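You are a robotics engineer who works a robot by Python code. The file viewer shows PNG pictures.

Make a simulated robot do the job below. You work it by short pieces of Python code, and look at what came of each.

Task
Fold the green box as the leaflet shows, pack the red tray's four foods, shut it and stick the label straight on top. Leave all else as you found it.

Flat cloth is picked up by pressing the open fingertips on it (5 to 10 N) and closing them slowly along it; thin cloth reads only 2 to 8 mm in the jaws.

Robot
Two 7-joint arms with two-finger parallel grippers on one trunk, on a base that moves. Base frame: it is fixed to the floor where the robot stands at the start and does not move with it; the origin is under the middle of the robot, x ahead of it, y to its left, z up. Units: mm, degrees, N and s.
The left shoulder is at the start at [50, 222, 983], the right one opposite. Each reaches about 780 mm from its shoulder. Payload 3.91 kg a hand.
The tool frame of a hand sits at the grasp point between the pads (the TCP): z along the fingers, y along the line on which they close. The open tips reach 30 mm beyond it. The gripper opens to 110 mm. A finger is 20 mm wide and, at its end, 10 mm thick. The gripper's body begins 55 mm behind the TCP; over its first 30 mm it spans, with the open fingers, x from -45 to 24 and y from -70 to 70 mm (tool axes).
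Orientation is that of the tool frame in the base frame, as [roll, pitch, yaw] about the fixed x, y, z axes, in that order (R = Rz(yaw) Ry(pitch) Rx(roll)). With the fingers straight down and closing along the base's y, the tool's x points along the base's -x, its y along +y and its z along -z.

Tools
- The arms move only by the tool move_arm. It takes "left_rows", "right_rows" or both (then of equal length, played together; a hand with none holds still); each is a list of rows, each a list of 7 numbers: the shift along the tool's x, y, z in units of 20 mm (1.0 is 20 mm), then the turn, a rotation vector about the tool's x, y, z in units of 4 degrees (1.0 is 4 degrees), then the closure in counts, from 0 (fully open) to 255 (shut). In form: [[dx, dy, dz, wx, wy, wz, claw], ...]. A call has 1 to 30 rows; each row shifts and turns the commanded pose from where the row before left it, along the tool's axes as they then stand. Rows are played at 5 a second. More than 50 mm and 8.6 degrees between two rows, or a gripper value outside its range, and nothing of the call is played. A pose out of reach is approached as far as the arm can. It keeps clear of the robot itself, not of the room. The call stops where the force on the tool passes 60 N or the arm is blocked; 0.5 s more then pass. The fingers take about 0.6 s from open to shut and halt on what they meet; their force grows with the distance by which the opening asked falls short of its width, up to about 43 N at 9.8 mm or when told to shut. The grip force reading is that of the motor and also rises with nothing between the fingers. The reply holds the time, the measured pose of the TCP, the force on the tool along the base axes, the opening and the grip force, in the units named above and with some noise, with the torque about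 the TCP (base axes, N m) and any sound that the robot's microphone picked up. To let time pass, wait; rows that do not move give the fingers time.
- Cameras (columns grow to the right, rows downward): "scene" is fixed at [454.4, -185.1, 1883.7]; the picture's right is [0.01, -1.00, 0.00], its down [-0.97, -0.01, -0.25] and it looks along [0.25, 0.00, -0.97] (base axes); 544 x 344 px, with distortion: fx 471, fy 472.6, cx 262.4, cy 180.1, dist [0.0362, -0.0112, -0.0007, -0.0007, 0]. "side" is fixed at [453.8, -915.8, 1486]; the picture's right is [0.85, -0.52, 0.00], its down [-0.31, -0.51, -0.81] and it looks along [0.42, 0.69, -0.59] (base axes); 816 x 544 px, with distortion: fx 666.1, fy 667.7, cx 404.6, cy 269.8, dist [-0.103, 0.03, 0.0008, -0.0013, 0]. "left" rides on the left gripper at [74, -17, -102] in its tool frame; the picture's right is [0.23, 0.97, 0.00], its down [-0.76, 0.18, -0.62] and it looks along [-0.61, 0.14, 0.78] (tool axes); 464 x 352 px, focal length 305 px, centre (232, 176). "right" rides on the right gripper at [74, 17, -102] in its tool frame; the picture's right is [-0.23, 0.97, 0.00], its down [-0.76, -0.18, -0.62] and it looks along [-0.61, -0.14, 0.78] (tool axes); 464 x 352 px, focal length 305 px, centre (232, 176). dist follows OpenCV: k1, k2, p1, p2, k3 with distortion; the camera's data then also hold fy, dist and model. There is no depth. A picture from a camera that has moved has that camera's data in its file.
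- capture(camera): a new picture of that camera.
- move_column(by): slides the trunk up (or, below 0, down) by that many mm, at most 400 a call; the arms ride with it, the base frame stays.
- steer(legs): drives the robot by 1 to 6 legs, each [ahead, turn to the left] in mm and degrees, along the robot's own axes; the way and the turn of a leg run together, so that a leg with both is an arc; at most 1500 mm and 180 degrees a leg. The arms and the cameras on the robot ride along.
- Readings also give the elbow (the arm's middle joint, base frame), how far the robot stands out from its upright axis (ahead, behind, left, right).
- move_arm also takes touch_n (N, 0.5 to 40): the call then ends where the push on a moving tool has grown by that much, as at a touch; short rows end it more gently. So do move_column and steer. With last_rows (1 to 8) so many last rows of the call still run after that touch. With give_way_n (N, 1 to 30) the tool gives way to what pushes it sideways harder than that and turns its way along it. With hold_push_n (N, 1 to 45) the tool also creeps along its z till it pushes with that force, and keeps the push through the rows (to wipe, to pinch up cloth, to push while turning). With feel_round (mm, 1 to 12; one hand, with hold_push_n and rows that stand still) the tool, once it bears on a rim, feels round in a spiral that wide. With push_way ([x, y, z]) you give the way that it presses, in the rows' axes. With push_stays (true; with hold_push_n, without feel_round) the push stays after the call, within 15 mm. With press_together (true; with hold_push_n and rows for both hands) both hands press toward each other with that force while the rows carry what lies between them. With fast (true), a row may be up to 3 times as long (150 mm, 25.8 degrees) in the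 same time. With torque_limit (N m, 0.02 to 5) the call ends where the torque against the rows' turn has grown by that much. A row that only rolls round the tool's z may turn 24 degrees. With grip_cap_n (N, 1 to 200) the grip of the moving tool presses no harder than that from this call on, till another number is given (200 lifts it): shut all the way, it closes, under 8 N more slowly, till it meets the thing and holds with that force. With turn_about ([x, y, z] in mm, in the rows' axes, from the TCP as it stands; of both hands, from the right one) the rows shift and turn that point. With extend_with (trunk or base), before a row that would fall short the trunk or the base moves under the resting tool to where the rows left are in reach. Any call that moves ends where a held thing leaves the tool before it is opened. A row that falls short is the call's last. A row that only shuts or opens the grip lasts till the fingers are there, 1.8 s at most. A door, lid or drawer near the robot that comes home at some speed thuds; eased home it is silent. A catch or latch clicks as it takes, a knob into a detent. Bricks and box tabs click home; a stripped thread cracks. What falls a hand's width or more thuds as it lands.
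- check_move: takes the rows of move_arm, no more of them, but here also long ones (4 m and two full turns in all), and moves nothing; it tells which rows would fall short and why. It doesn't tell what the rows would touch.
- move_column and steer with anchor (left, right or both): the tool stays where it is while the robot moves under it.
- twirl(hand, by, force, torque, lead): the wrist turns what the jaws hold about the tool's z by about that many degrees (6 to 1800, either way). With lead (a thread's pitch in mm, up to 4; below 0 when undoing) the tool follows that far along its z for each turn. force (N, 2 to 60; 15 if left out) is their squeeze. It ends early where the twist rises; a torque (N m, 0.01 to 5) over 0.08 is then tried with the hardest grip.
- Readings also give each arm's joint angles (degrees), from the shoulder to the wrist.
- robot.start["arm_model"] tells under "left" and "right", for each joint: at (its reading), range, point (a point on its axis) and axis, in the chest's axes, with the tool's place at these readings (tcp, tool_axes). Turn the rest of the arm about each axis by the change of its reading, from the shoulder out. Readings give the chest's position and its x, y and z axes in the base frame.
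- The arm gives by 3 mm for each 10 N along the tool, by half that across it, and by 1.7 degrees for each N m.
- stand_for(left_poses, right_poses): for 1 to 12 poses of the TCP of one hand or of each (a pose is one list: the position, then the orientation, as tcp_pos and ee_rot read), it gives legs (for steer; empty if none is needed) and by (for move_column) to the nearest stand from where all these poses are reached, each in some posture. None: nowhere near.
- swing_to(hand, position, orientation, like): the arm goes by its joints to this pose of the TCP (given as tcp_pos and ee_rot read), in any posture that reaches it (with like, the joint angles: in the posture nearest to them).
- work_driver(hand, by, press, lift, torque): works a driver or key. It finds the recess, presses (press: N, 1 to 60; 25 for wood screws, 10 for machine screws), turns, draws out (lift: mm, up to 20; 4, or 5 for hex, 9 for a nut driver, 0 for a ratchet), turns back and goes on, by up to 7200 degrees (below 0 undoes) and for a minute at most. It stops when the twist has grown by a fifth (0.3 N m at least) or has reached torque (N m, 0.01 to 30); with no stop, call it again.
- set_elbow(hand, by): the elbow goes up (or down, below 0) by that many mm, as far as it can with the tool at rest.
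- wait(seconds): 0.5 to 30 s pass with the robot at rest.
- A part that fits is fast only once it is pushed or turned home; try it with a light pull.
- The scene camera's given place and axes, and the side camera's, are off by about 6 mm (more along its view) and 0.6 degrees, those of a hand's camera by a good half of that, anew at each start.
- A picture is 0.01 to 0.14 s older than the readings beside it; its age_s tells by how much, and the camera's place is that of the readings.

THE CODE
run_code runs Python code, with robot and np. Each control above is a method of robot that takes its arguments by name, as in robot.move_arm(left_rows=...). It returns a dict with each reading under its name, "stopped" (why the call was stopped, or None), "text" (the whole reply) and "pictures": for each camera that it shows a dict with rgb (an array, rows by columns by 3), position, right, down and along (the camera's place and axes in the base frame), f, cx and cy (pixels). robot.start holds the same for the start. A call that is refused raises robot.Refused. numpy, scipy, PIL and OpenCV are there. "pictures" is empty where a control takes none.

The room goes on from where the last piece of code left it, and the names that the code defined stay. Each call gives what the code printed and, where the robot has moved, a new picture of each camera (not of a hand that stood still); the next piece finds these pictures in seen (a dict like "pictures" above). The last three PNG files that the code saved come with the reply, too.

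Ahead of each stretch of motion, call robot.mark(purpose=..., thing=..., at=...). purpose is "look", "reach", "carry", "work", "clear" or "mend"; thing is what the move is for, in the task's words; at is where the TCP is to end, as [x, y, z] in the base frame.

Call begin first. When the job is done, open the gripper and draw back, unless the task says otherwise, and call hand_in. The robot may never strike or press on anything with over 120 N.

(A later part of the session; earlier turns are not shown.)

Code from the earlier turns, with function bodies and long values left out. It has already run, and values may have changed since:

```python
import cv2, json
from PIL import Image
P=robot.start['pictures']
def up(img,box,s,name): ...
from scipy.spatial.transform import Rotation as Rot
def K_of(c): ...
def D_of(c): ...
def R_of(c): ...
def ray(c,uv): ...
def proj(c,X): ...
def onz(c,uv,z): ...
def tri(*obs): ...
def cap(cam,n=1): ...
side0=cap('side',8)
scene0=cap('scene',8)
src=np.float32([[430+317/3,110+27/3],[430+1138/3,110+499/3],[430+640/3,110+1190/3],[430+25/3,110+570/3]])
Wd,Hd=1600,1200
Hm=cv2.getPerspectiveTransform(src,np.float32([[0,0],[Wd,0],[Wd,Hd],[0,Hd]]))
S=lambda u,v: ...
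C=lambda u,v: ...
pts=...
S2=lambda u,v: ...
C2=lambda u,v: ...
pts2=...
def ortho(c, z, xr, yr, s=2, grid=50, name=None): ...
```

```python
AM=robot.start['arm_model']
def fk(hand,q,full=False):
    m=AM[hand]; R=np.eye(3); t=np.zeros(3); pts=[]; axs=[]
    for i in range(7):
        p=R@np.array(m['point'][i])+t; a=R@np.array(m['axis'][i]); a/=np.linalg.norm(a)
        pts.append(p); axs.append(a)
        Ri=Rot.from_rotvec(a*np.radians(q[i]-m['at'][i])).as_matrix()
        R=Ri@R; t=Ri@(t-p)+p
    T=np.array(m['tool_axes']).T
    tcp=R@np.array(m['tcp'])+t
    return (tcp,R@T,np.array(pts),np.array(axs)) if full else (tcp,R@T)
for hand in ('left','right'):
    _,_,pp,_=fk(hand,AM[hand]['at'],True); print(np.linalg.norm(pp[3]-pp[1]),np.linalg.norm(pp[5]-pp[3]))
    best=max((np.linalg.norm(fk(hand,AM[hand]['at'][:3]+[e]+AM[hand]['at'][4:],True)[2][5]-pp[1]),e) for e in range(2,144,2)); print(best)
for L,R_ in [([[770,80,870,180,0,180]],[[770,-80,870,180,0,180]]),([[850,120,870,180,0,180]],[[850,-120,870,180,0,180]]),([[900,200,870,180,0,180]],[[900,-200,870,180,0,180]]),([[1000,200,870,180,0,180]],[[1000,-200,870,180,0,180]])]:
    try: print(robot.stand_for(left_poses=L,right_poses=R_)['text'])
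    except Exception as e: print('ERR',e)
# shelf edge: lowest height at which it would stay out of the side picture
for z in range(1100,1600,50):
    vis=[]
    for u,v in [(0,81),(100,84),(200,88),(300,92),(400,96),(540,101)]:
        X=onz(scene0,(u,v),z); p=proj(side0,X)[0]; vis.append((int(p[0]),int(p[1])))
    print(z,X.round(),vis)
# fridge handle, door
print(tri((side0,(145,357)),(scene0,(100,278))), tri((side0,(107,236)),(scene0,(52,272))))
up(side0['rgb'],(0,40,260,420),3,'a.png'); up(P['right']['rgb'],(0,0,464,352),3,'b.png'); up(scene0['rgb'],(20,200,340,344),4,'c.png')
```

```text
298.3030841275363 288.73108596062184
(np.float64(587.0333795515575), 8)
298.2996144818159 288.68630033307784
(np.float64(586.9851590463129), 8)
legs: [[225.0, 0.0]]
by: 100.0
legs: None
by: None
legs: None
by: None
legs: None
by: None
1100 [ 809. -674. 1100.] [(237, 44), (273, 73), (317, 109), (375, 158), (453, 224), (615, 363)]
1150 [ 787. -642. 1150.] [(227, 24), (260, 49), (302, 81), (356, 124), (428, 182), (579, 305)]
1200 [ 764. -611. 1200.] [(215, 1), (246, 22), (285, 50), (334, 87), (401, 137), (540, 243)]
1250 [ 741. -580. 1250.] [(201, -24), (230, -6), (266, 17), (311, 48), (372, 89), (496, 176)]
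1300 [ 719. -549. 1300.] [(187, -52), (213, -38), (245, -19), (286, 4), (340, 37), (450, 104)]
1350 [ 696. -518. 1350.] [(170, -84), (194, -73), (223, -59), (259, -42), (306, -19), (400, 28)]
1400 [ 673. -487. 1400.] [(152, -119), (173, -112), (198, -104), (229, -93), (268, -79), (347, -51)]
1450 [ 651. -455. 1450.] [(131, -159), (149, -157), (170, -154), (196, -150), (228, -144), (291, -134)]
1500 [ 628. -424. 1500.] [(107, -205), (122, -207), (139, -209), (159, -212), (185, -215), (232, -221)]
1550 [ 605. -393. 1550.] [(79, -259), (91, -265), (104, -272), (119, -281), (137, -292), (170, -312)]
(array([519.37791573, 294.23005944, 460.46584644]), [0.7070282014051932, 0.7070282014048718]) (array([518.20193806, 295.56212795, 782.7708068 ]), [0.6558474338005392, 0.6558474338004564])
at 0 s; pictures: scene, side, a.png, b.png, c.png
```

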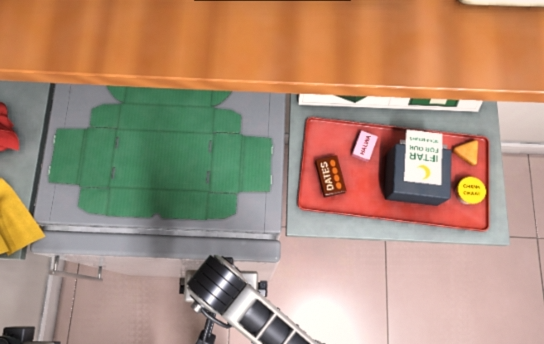

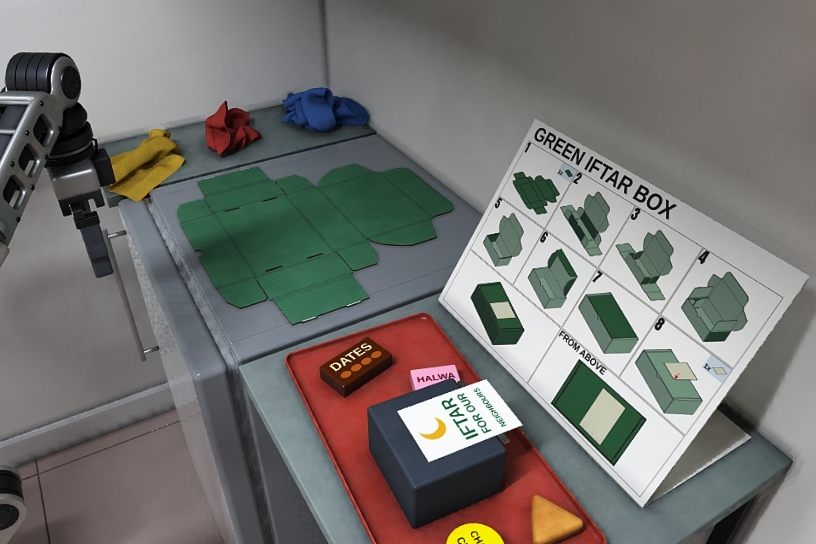

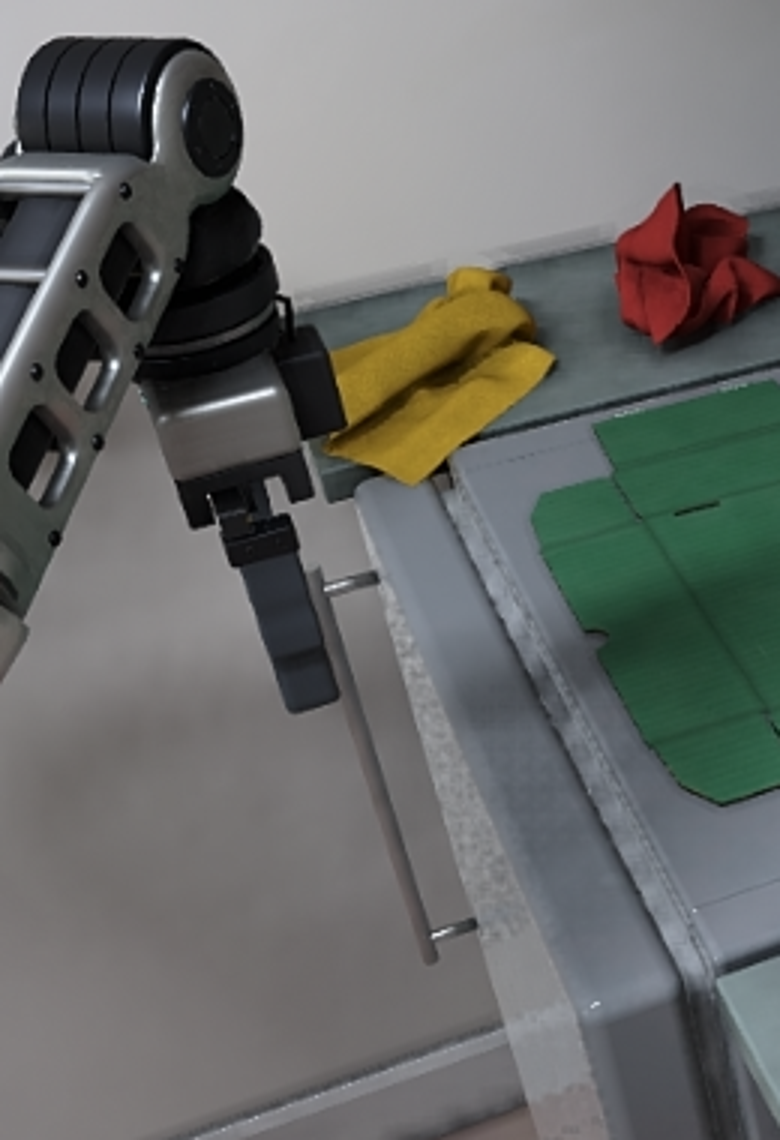

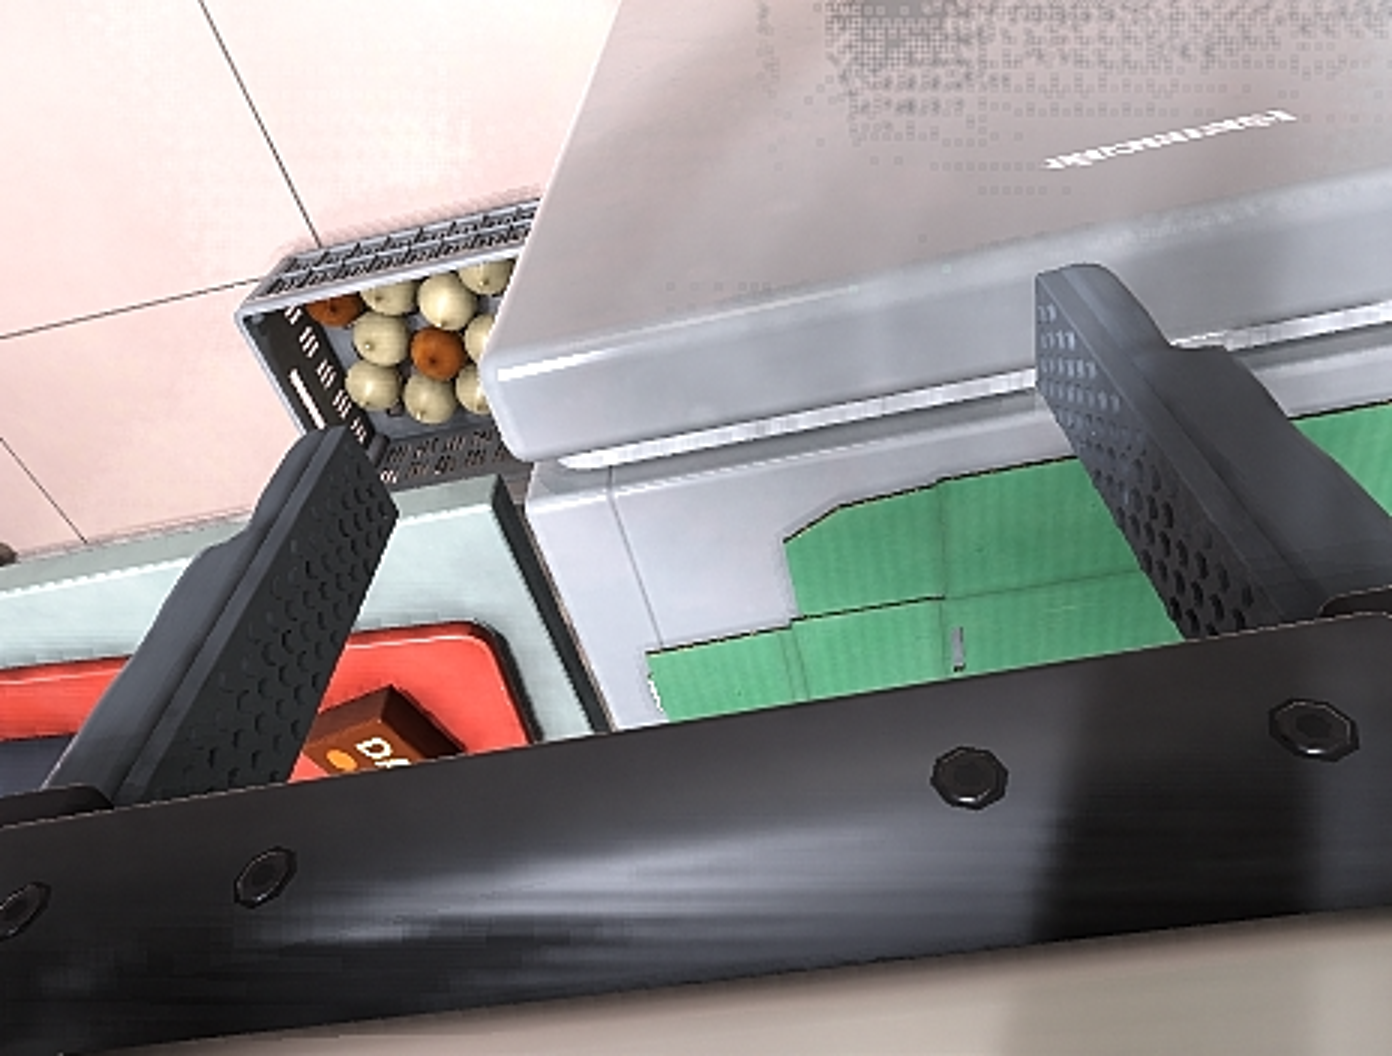

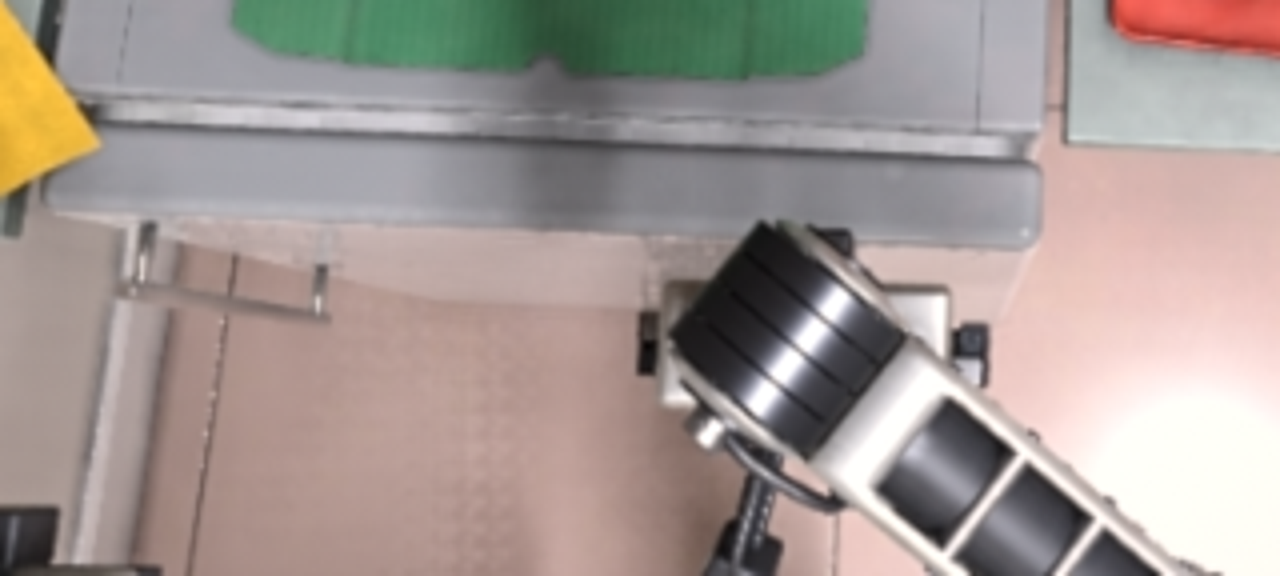

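```python
r0=cap('right',4); l0=cap('left',4)
a=[ortho(c,840.5,(520,720),(-290,360),2) for c in (scene0,r0,l0,side0)]
Image.fromarray(np.vstack(a)).save('o1.png')
for uv in [(47,285),(42,310),(37,340)]: print('skirting',onz(scene0,uv,0).round())
for uv in [(0,462),(165,400)]: print('skirt side',onz(side0,uv,0).round())
print('wall at counter',onz(side0,(100,141),840).round(),onz(side0,(280,103),840).round())
for x in (790,800,810,820,830,840):
    print(x,robot.stand_for(left_poses=[[x,222,870,180,0,180]],right_poses=[[x,-222,870,180,0,180]])['text'].replace('\n',' '))
```

```text
skirting [513. 650.   0.]
skirting [420. 656.   0.]
skirting [312. 660.   0.]
skirt side [ 81. 626.   0.]
skirt side [552. 618.   0.]
wall at counter [581. 618. 840.] [1017.  594.  840.]
790 legs: [[225.0, 0.0]] by: 100.0
800 legs: [[225.0, 0.0]] by: 100.0
810 legs: [[225.0, 0.0]] by: 100.0
820 legs: [[225.0, 0.0]] by: 100.0
830 legs: [[225.0, 0.0]] by: 100.0
840 legs: None by: None
at 0 s; pictures: scene, side, o1.png
```

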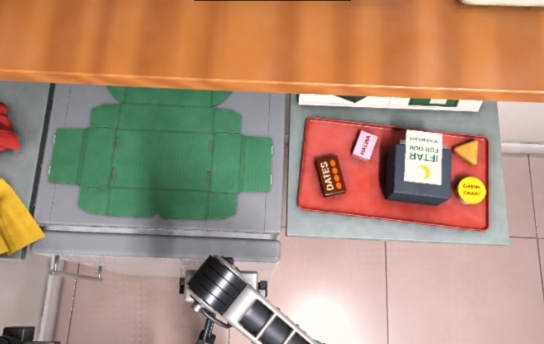

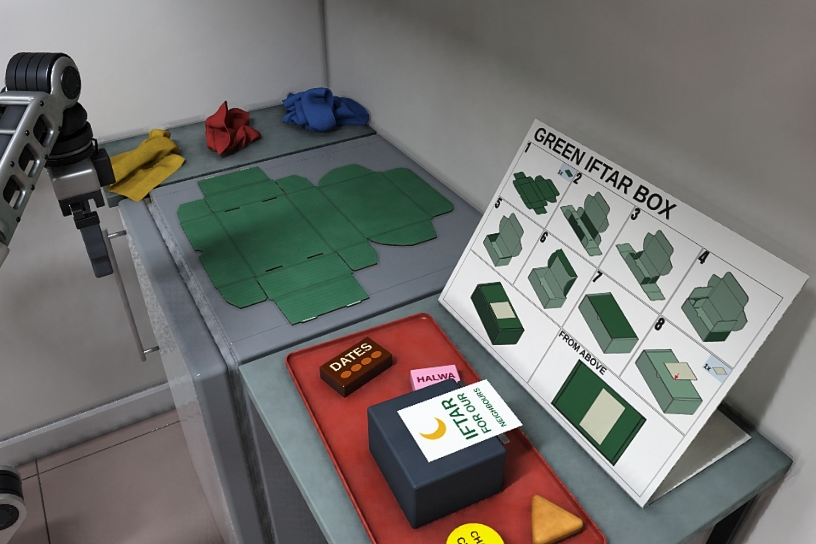

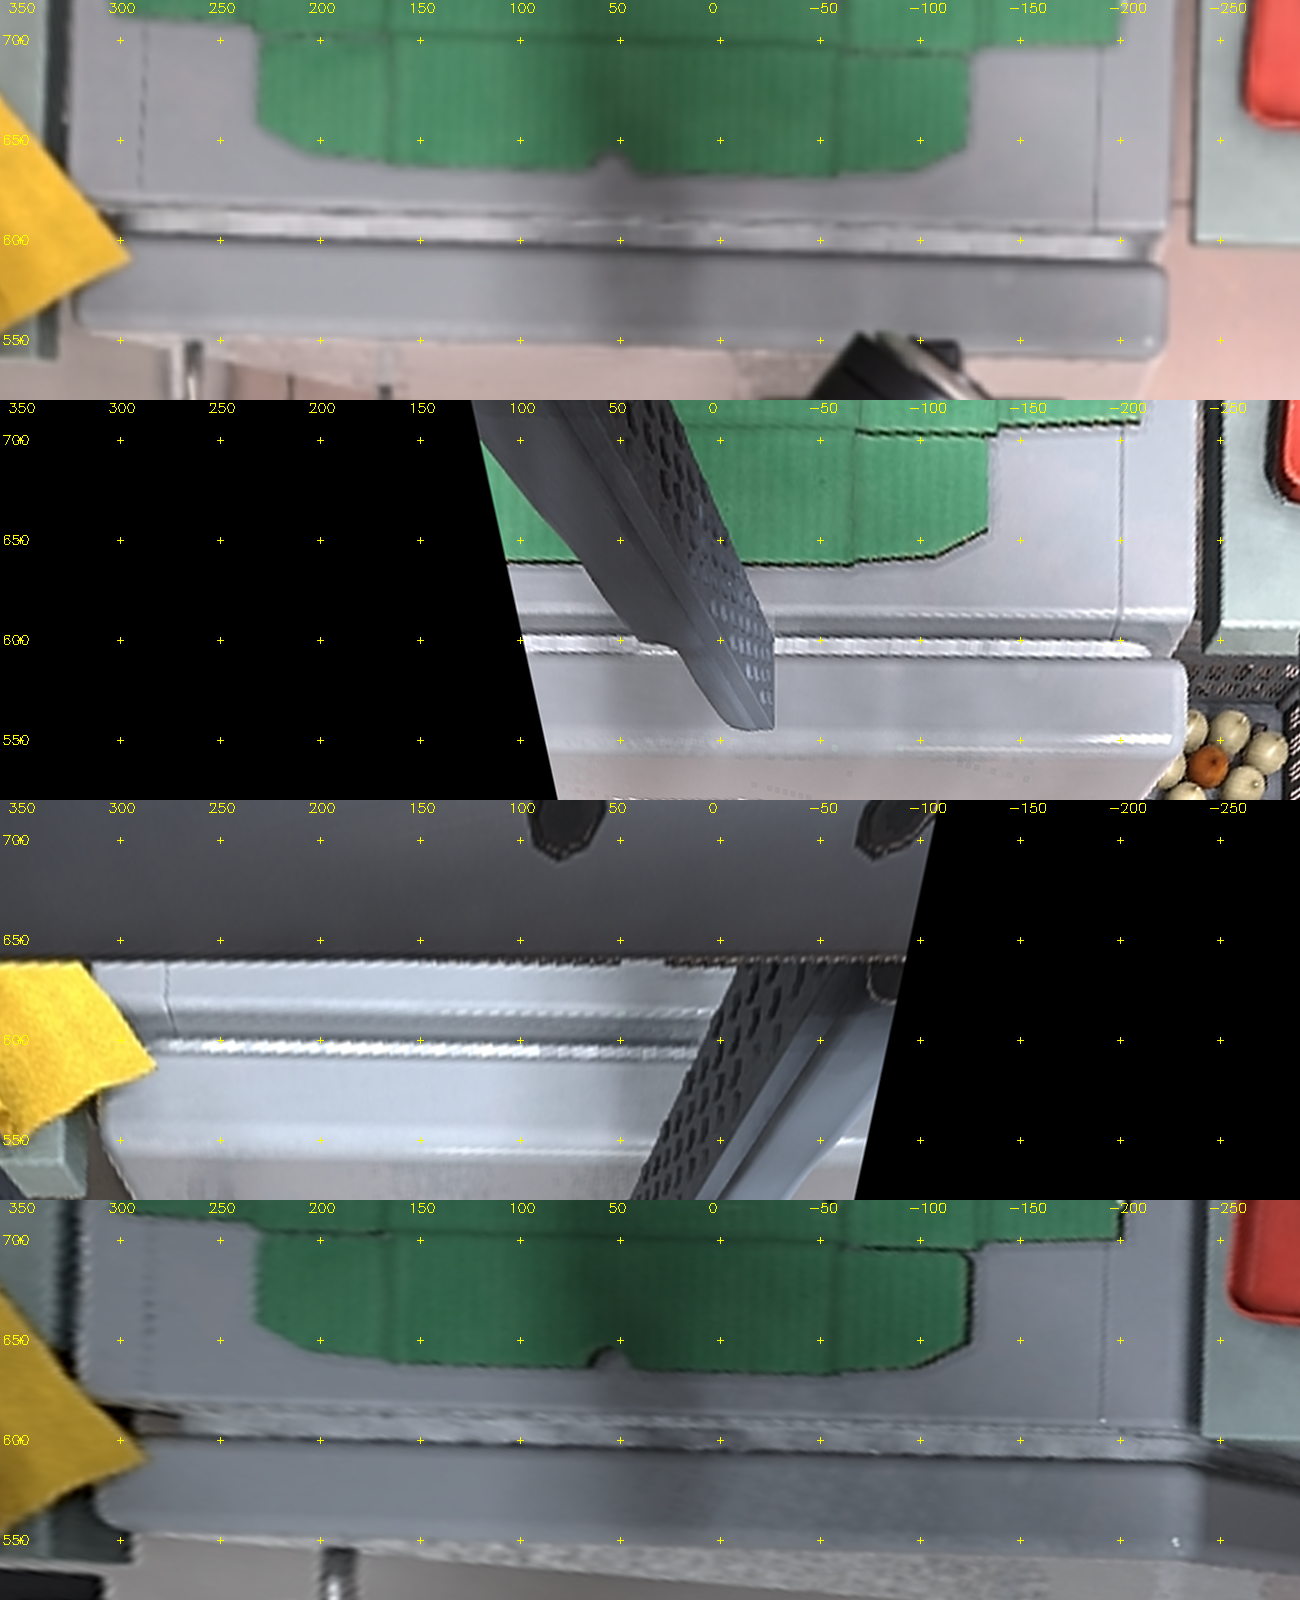

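```python
from scipy.optimize import least_squares
def unit(v): v=np.array(v,float); return v/np.linalg.norm(v)
def RZX(z,x):
    z=unit(z); x=np.array(x,float); x=unit(x-z*(x@z)); return np.stack([x,np.cross(z,x),z],1)
def rot(ax,deg): return Rot.from_rotvec(unit(ax)*np.radians(deg)).as_matrix()
X_,Y_,Z_=np.eye(3)
def down(az,fwd=0,left=0):
    # fingers down, camera side at azimuth az; then pointing fwd deg toward +x, left deg toward +y
    return rot(X_,left)@rot(Y_,-fwd)@RZX([0,0,-1],[np.cos(np.radians(az)),np.sin(np.radians(az)),0])
def eul(R): return Rot.from_matrix(R).as_euler('xyz',degrees=True)
def Reul(e): return Rot.from_euler('xyz',e,degrees=True).as_matrix()
def ik(hand,p,R,chest,q0,w=0.02,qpref=None):
    rg=np.array(AM[hand]['range']); pl=np.array(p)-np.array(chest)
    qp=np.array(q0 if qpref is None else qpref,float)
    def f(q):
        t,Rr=fk(hand,q); return np.r_[t-pl,Rot.from_matrix(Rr@R.T).as_rotvec()*200,w*(q-qp)]
    s=least_squares(f,np.clip(q0,rg[:,0]+1.01,rg[:,1]-1.01),bounds=(rg[:,0]+1,rg[:,1]-1),max_nfev=60)
    return s.x,np.linalg.norm(s.fun[:6])
def ikbest(hand,p,R,chest):
    best=None
    for q7 in (-100,0,100):
        for q0 in ([90,30,-60,70,-50,70,q7],[60,20,-20,60,0,60,q7]):
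            q,e=ik(hand,p,R,chest,q0)
            if best is None or e<best[1]-.3: best=(q,e)
            if e<.3: return best
    return best
T0=840
keys=[('left','hold0',[816,137,T0+27],down(-90,0,-25)),('left','hold1',[686,115,T0+27],down(-90,0,-25)),
('right','front lift',[500,-20,T0+5],down(0,35)),('right','front over',[590,-20,T0+70],down(0,0)),
('right','ear edge',[735,-105,T0+30],down(0)),('right','ear pinch',[755,-125,T0+35],RZX([-.5,.61,-.61],[1,0,0])),
('right','ear up',[690,-140,T0+45],RZX([.2,.87,-.45],[0,0,1])),('right','end edge',[660,-180,T0+30],down(0)),('left','end edge',[660,230,T0+30],down(0)),
('right','chaat',[690,-650,T0+30],down(0,10,-20)),('right','samosa',[775,-660,T0+30],down(0,15,-20)),('right','halwa',[810,-415,T0+30],down(0,15,0))]
for cz in (1040,1083,1140):
    print(cz)
    for h,n,p,R in keys:
        q,e=ikbest(h,p,R,[226,-4,cz]); print('  ',h,n,round(e,1),q.round())
```

```text
1040
   left hold0 0.0 [ 88.  26. -87.  54. -70.  80. -64.]
   left hold1 0.0 [ 86.  45. -85.  99. -77.  73. -38.]
   right front lift 0.1 [  82.    8.  -96.  140. -128.  114.  126.]
   right front over 0.0 [ 124.   15. -115.  107.  -61.   68.   79.]
   right ear edge 0.0 [ 100.   24. -101.   80.  -80.   85.   55.]
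   right ear pinch 0.0 [ 84.  16. -85.  29. -47. 108.   7.]
   right ear up 0.0 [ 70.  62. -79. 104. -48.  41. -62.]
   right end edge 0.0 [ 93.  45. -90. 105. -87.  91.  61.]
   left end edge 0.0 [ 90.  53. -86. 106. -89.  94.  52.]
   right chaat 0.0 [  83.   73.  -78.   61. -111.   79.  -13.]
   right samosa 0.0 [ 92.  50. -96.  21. -96.  67. -29.]
   right halwa 0.0 [ 89.  52. -84.  63. -96.  79.  11.]
1083
   left hold0 0.0 [ 84.  26. -87.  53. -71.  76. -66.]
   left hold1 0.0 [ 81.  45. -86.  98. -81.  69. -40.]
   right front lift 0.1 [  73.    9. -101.  137. -141.  114.  122.]
   right front over 0.0 [ 109.   17. -107.  108.  -76.   74.   86.]
   right ear edge 0.0 [ 93.  24. -98.  80. -86.  83.  55.]
   right ear pinch 0.0 [ 80.  13. -83.  23. -52. 107.   2.]
   right ear up 0.0 [ 65.  61. -79. 102. -47.  39. -69.]
   right end edge 0.0 [ 85.  45. -87. 105. -94.  90.  61.]
   left end edge 0.0 [ 82.  53. -85. 106. -95.  90.  52.]
   right chaat 0.0 [  78.   73.  -80.   61. -110.   73.  -11.]
   right samosa 0.0 [ 86.  48. -96.  18. -93.  62. -30.]
   right halwa 0.0 [ 84.  52. -85.  63. -96.  74.  11.]
1140
   left hold0 0.0 [ 79.  24. -88.  49. -72.  71. -70.]
   left hold1 0.0 [ 75.  44. -88.  96. -85.  63. -43.]
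   right front lift 0.1 [  53.   14. -100.  132. -163.  114.  107.]
   right front over 0.0 [ 85.  20. -92. 108. -96.  88.  88.]
   right ear edge 0.0 [ 84.  23. -96.  78. -94.  81.  55.]
   right ear pinch 4.8 [ 75.   5. -78.   8. -61. 108.  -8.]
   right ear up 0.0 [ 58.  58. -79.  96. -45.  37. -78.]
   right end edge 0.0 [  74.   44.  -84.  103. -103.   87.   59.]
   left end edge 0.0 [  73.   52.  -83.  104. -102.   86.   51.]
   right chaat 0.0 [  72.   71.  -83.   58. -108.   64.   -9.]
   right samosa 3.3 [ 77.  43. -86.   8. -95.  56. -35.]
   right halwa 0.0 [ 78.  50. -87.  60. -96.  66.  10.]
at 0 s; pictures: none, as the robot has not moved
```

```python
ST=robot.start
def show(r,hands=('left','right')):
    print('t',r['time_s'],'stopped:',r['stopped'])
    for h in hands:
        print(' ',h,np.round(r[h+'_tcp_pos'],1),np.round(r[h+'_ee_rot'],1),'F',np.round(r[h+'_wrist_force'],1),'M',np.round(r[h+'_moment'],2),'w',r[h+'_gripper_width'],'g',r[h+'_finger_force'],'q',np.round(r[h+'_joint angles']))
    ex=[l for l in r['text'].split('\n') if not any(l.startswith(k) for k in ('left_','right_','time_s','trunk travel','robot x','stands out','chest'))]
    print('  chest',r['chest position'],ex)
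robot.mark(purpose='reach',thing='green box blank',at=[700,-130,1047])
ST=robot.steer(legs=[[225,0]])
print(ST['text'])
```

```text
time_s: 1.9
left_tcp_pos: [587.8, 172.1, 1053.5]
left_ee_rot: [-180.0, 0.1, -180.0]
left_wrist_force: [0.7, 0.1, 1.3]
left_moment: [-0.01, 0.03, -0.01]
left_gripper_width: 110.0
left_finger_force: 0.0
left_joint angles: [121.6, 40.7, -79.5, 98.7, -58.9, 115.2, -112.5]
left_elbow: [473.3, 401.0, 1109.1]
right_tcp_pos: [696.1, -130.2, 1046.2]
right_ee_rot: [180.0, 0.0, -180.0]
right_wrist_force: [-0.6, -0.3, 0.0]
right_moment: [0.0, -0.01, 0.0]
right_gripper_width: 109.9
right_finger_force: 0.0
right_joint angles: [115.9, 23.3, -81.4, 69.9, -72.6, 115.2, -127.7]
right_elbow: [524.3, -321.2, 1107.9]
trunk travel left (down, up): [-225.0, 257.0]
robot x, y, heading: [222.3, -1.4, -0.0]
stands out: [523.0, 293.0, 467.0, 390.0]
chest position: [223.0, -0.0, 983.6]
chest axes: [[1.0, 0.0, -0.0002], [0.0, 1.0, 0.0], [0.0002, 0.0, 1.0]]
at 2 s; pictures: scene, right, left, side
```

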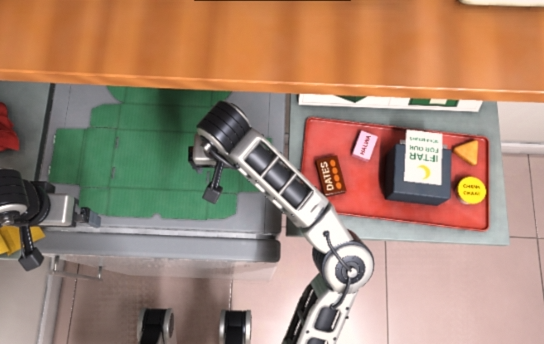

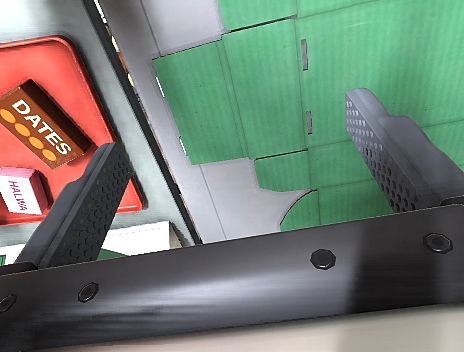

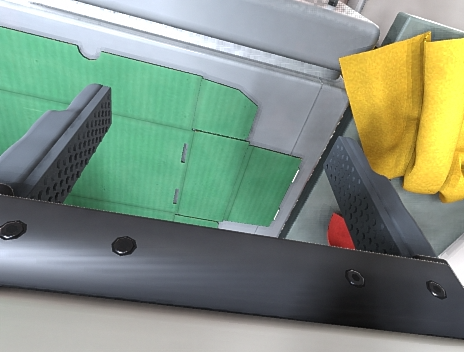

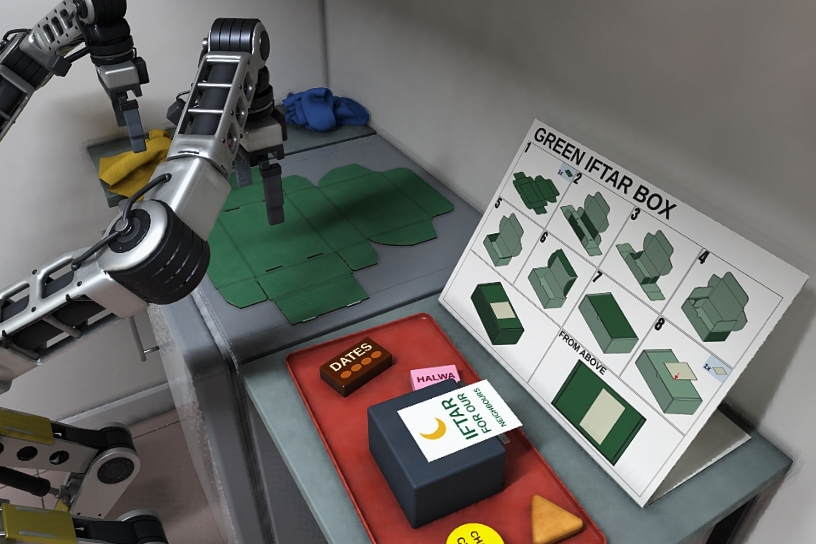

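```python
r1=cap('right',4); l1=cap('left',4); side1=cap('side',4); scene1=cap('scene',4)
print(tri((side1,(112,468)),(scene1,(168,325))), tri((side1,(142,530)),(scene1,(249,328))))
a=ortho(r1,840.5,(600,1000),(-290,110),2); b=ortho(l1,840.5,(600,1000),(-30,370),2)
Image.fromarray(np.hstack([b,a])).save('o1.png')
up(side1['rgb'],(30,0,330,250),5,'a.png'); up(scene1['rgb'],(0,80,300,300),5,'b.png')
```

```text
(array([383.01173217, 102.01823058, 374.5748162 ]), [3.5039287446610805, 3.503928744661136]) (array([ 393.46716913, -147.94128803,  474.97112497]), [7.891069727728964, 7.891069727728932])
at 2 s; pictures: o1.png, a.png, b.png
```

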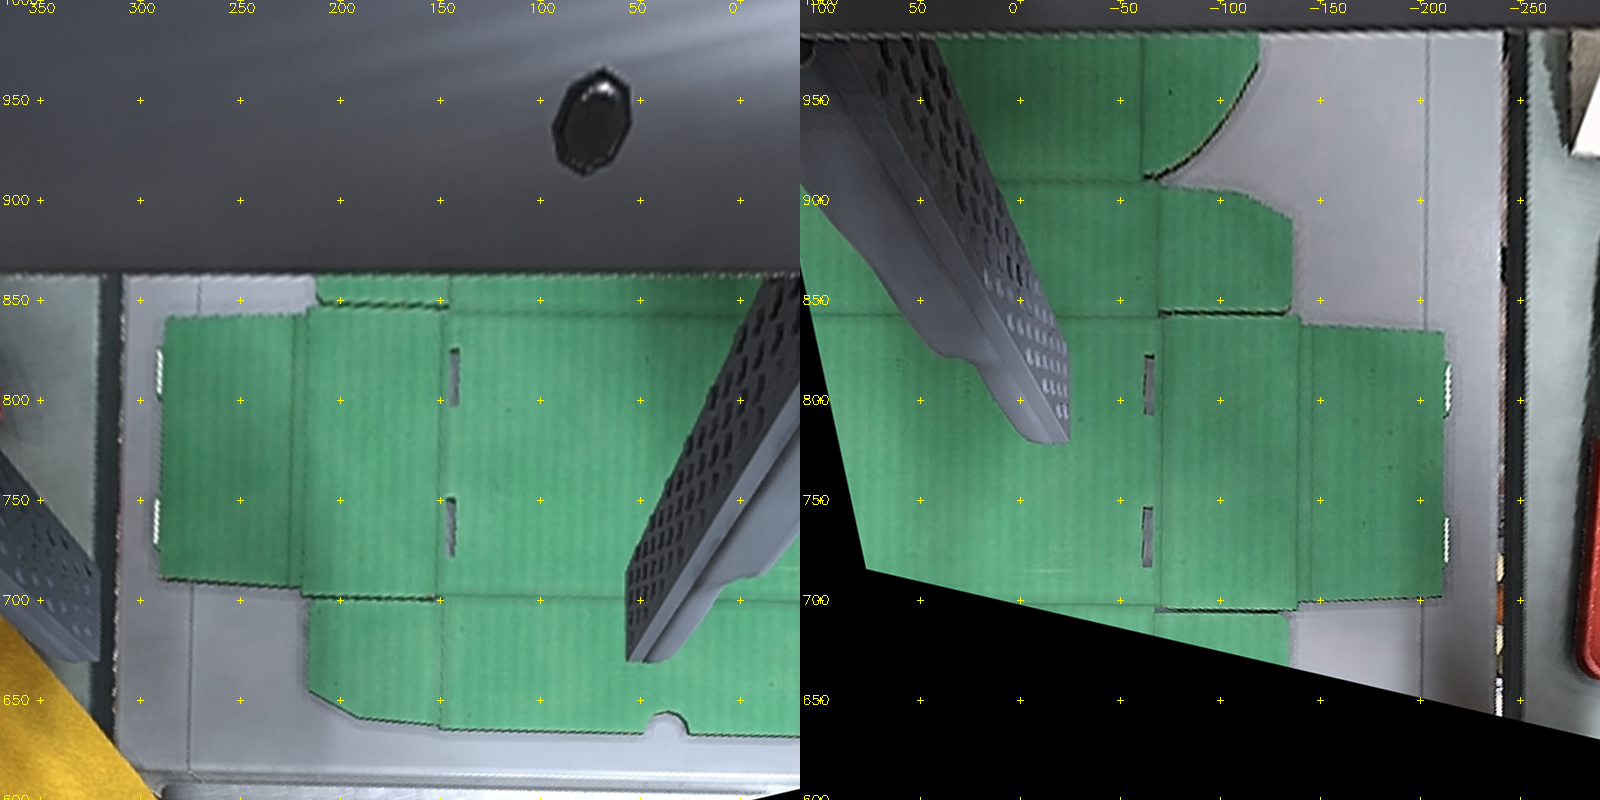

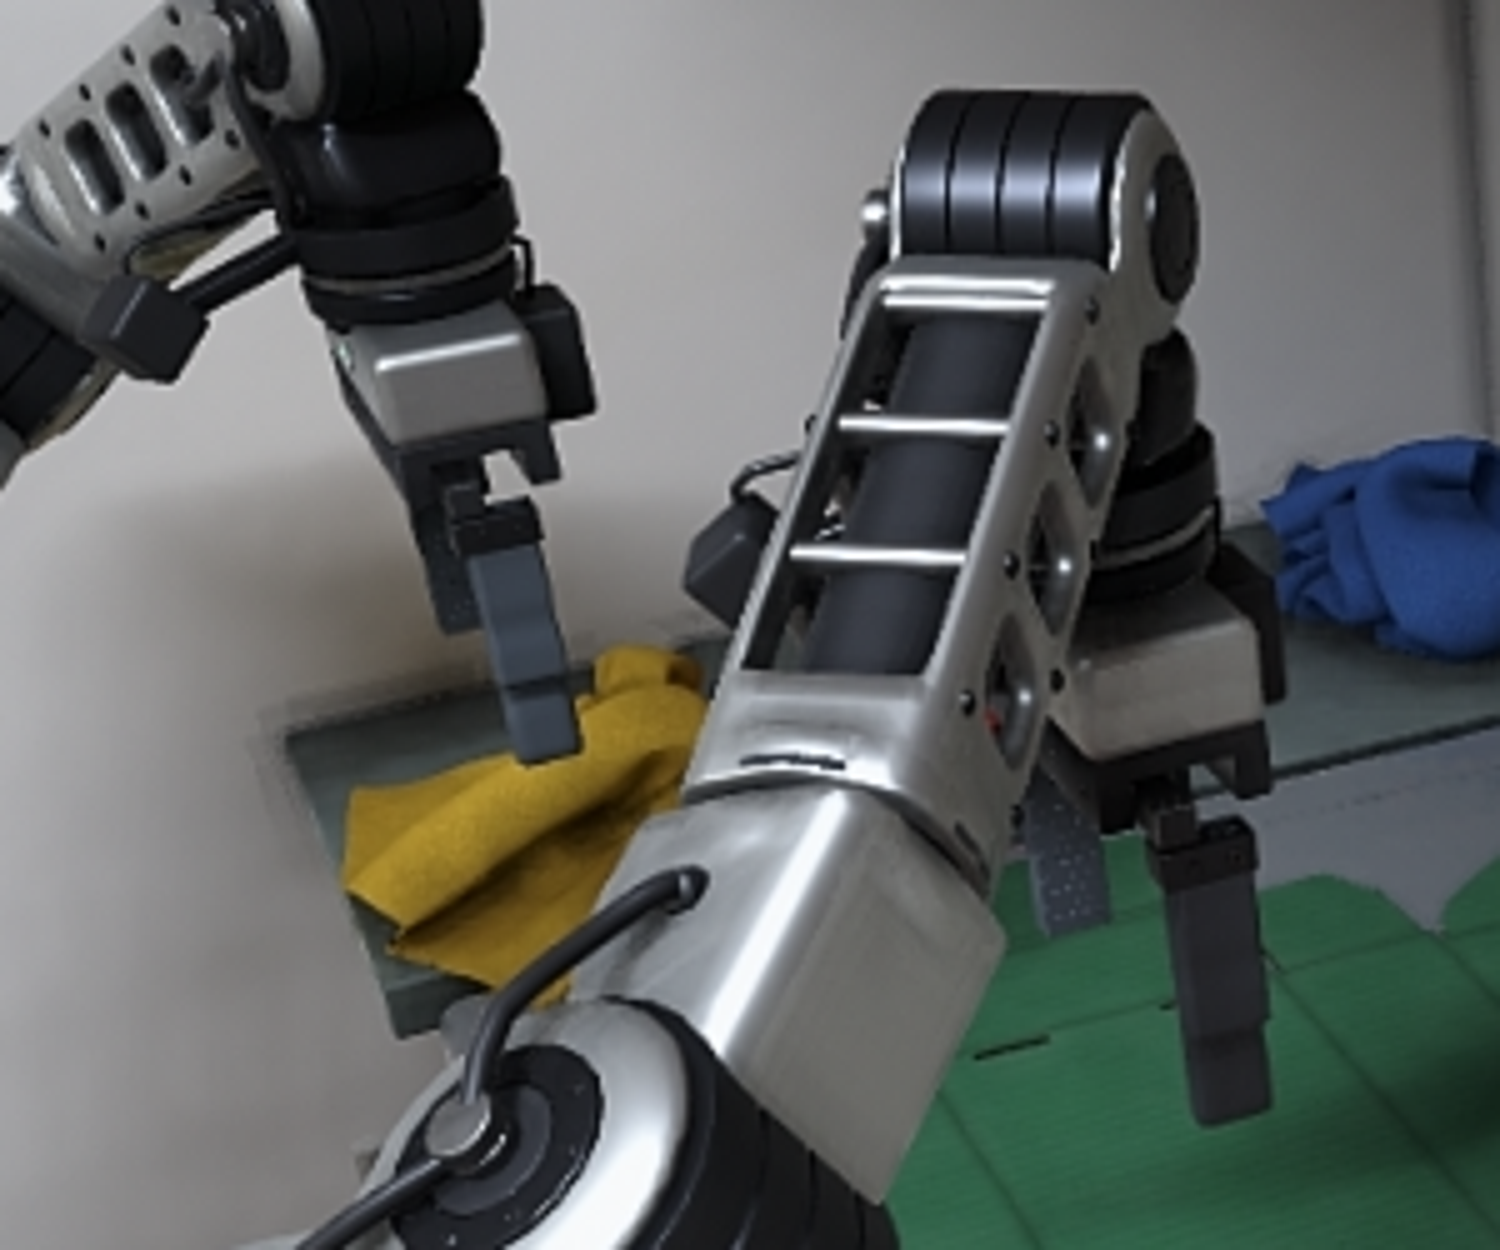

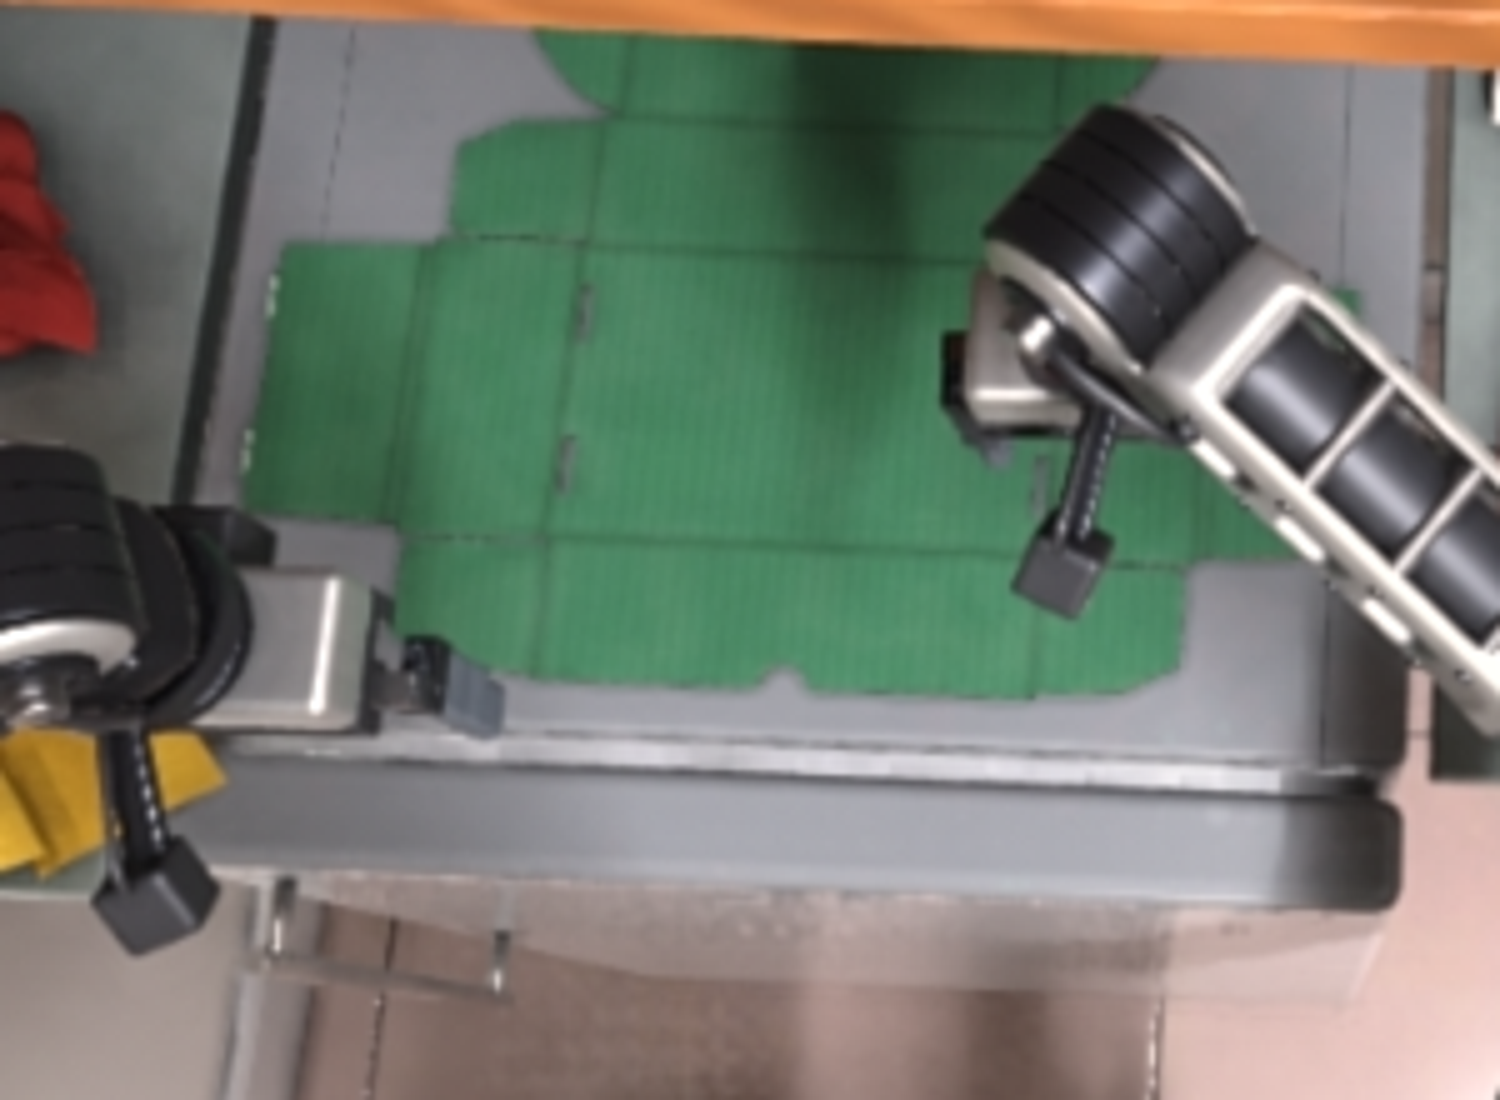

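```python
def tpose(r,h): return np.array(r[h+'_tcp_pos'],float),Reul(r[h+'_ee_rot'])
def drawpts(c,pts,s=3,box=None,name=None,lines=()):
    H,W=c['rgb'].shape[:2]; x0,y0,x1,y1=box or (0,0,W,H)
    im=np.array(Image.fromarray(c['rgb'][y0:y1,x0:x1]).resize(((x1-x0)*s,(y1-y0)*s),Image.BICUBIC))
    tp=lambda p:(int(round((p[0]-x0)*s)),int(round((p[1]-y0)*s)))
    if len(pts):
        for p in proj(c,pts): cv2.circle(im,tp(p),3,(255,0,0),-1)
    for L in lines:
        L=np.array(L,float); Q=np.vstack([np.linspace(a,b,8) for a,b in zip(L[:-1],L[1:])])
        ok=((Q-c['position'])@R_of(c)[2])>20; q=proj(c,Q)
        for i in range(len(q)-1):
            if ok[i] and ok[i+1] and np.abs(q[i:i+2]).max()<3000: cv2.line(im,tp(q[i]),tp(q[i+1]),(255,255,0),1,cv2.LINE_AA)
    if name: Image.fromarray(im).save(name)
    return im
ims=[]
for h,c in (('right',r1),('left',l1)):
    p,R=tpose(ST,h)
    pts=[p+R@np.array([x,y,z]) for x in (-10,10) for y in (-55,55) for z in (30,0,-30)]+[p+R@np.array([10,y,30]) for y in (-65,65)]
    ims.append(drawpts(c,pts,3,(0,60,464,290)))
Image.fromarray(np.vstack(ims)).save('a.png')
```

```text
at 2 s; pictures: a.png
```

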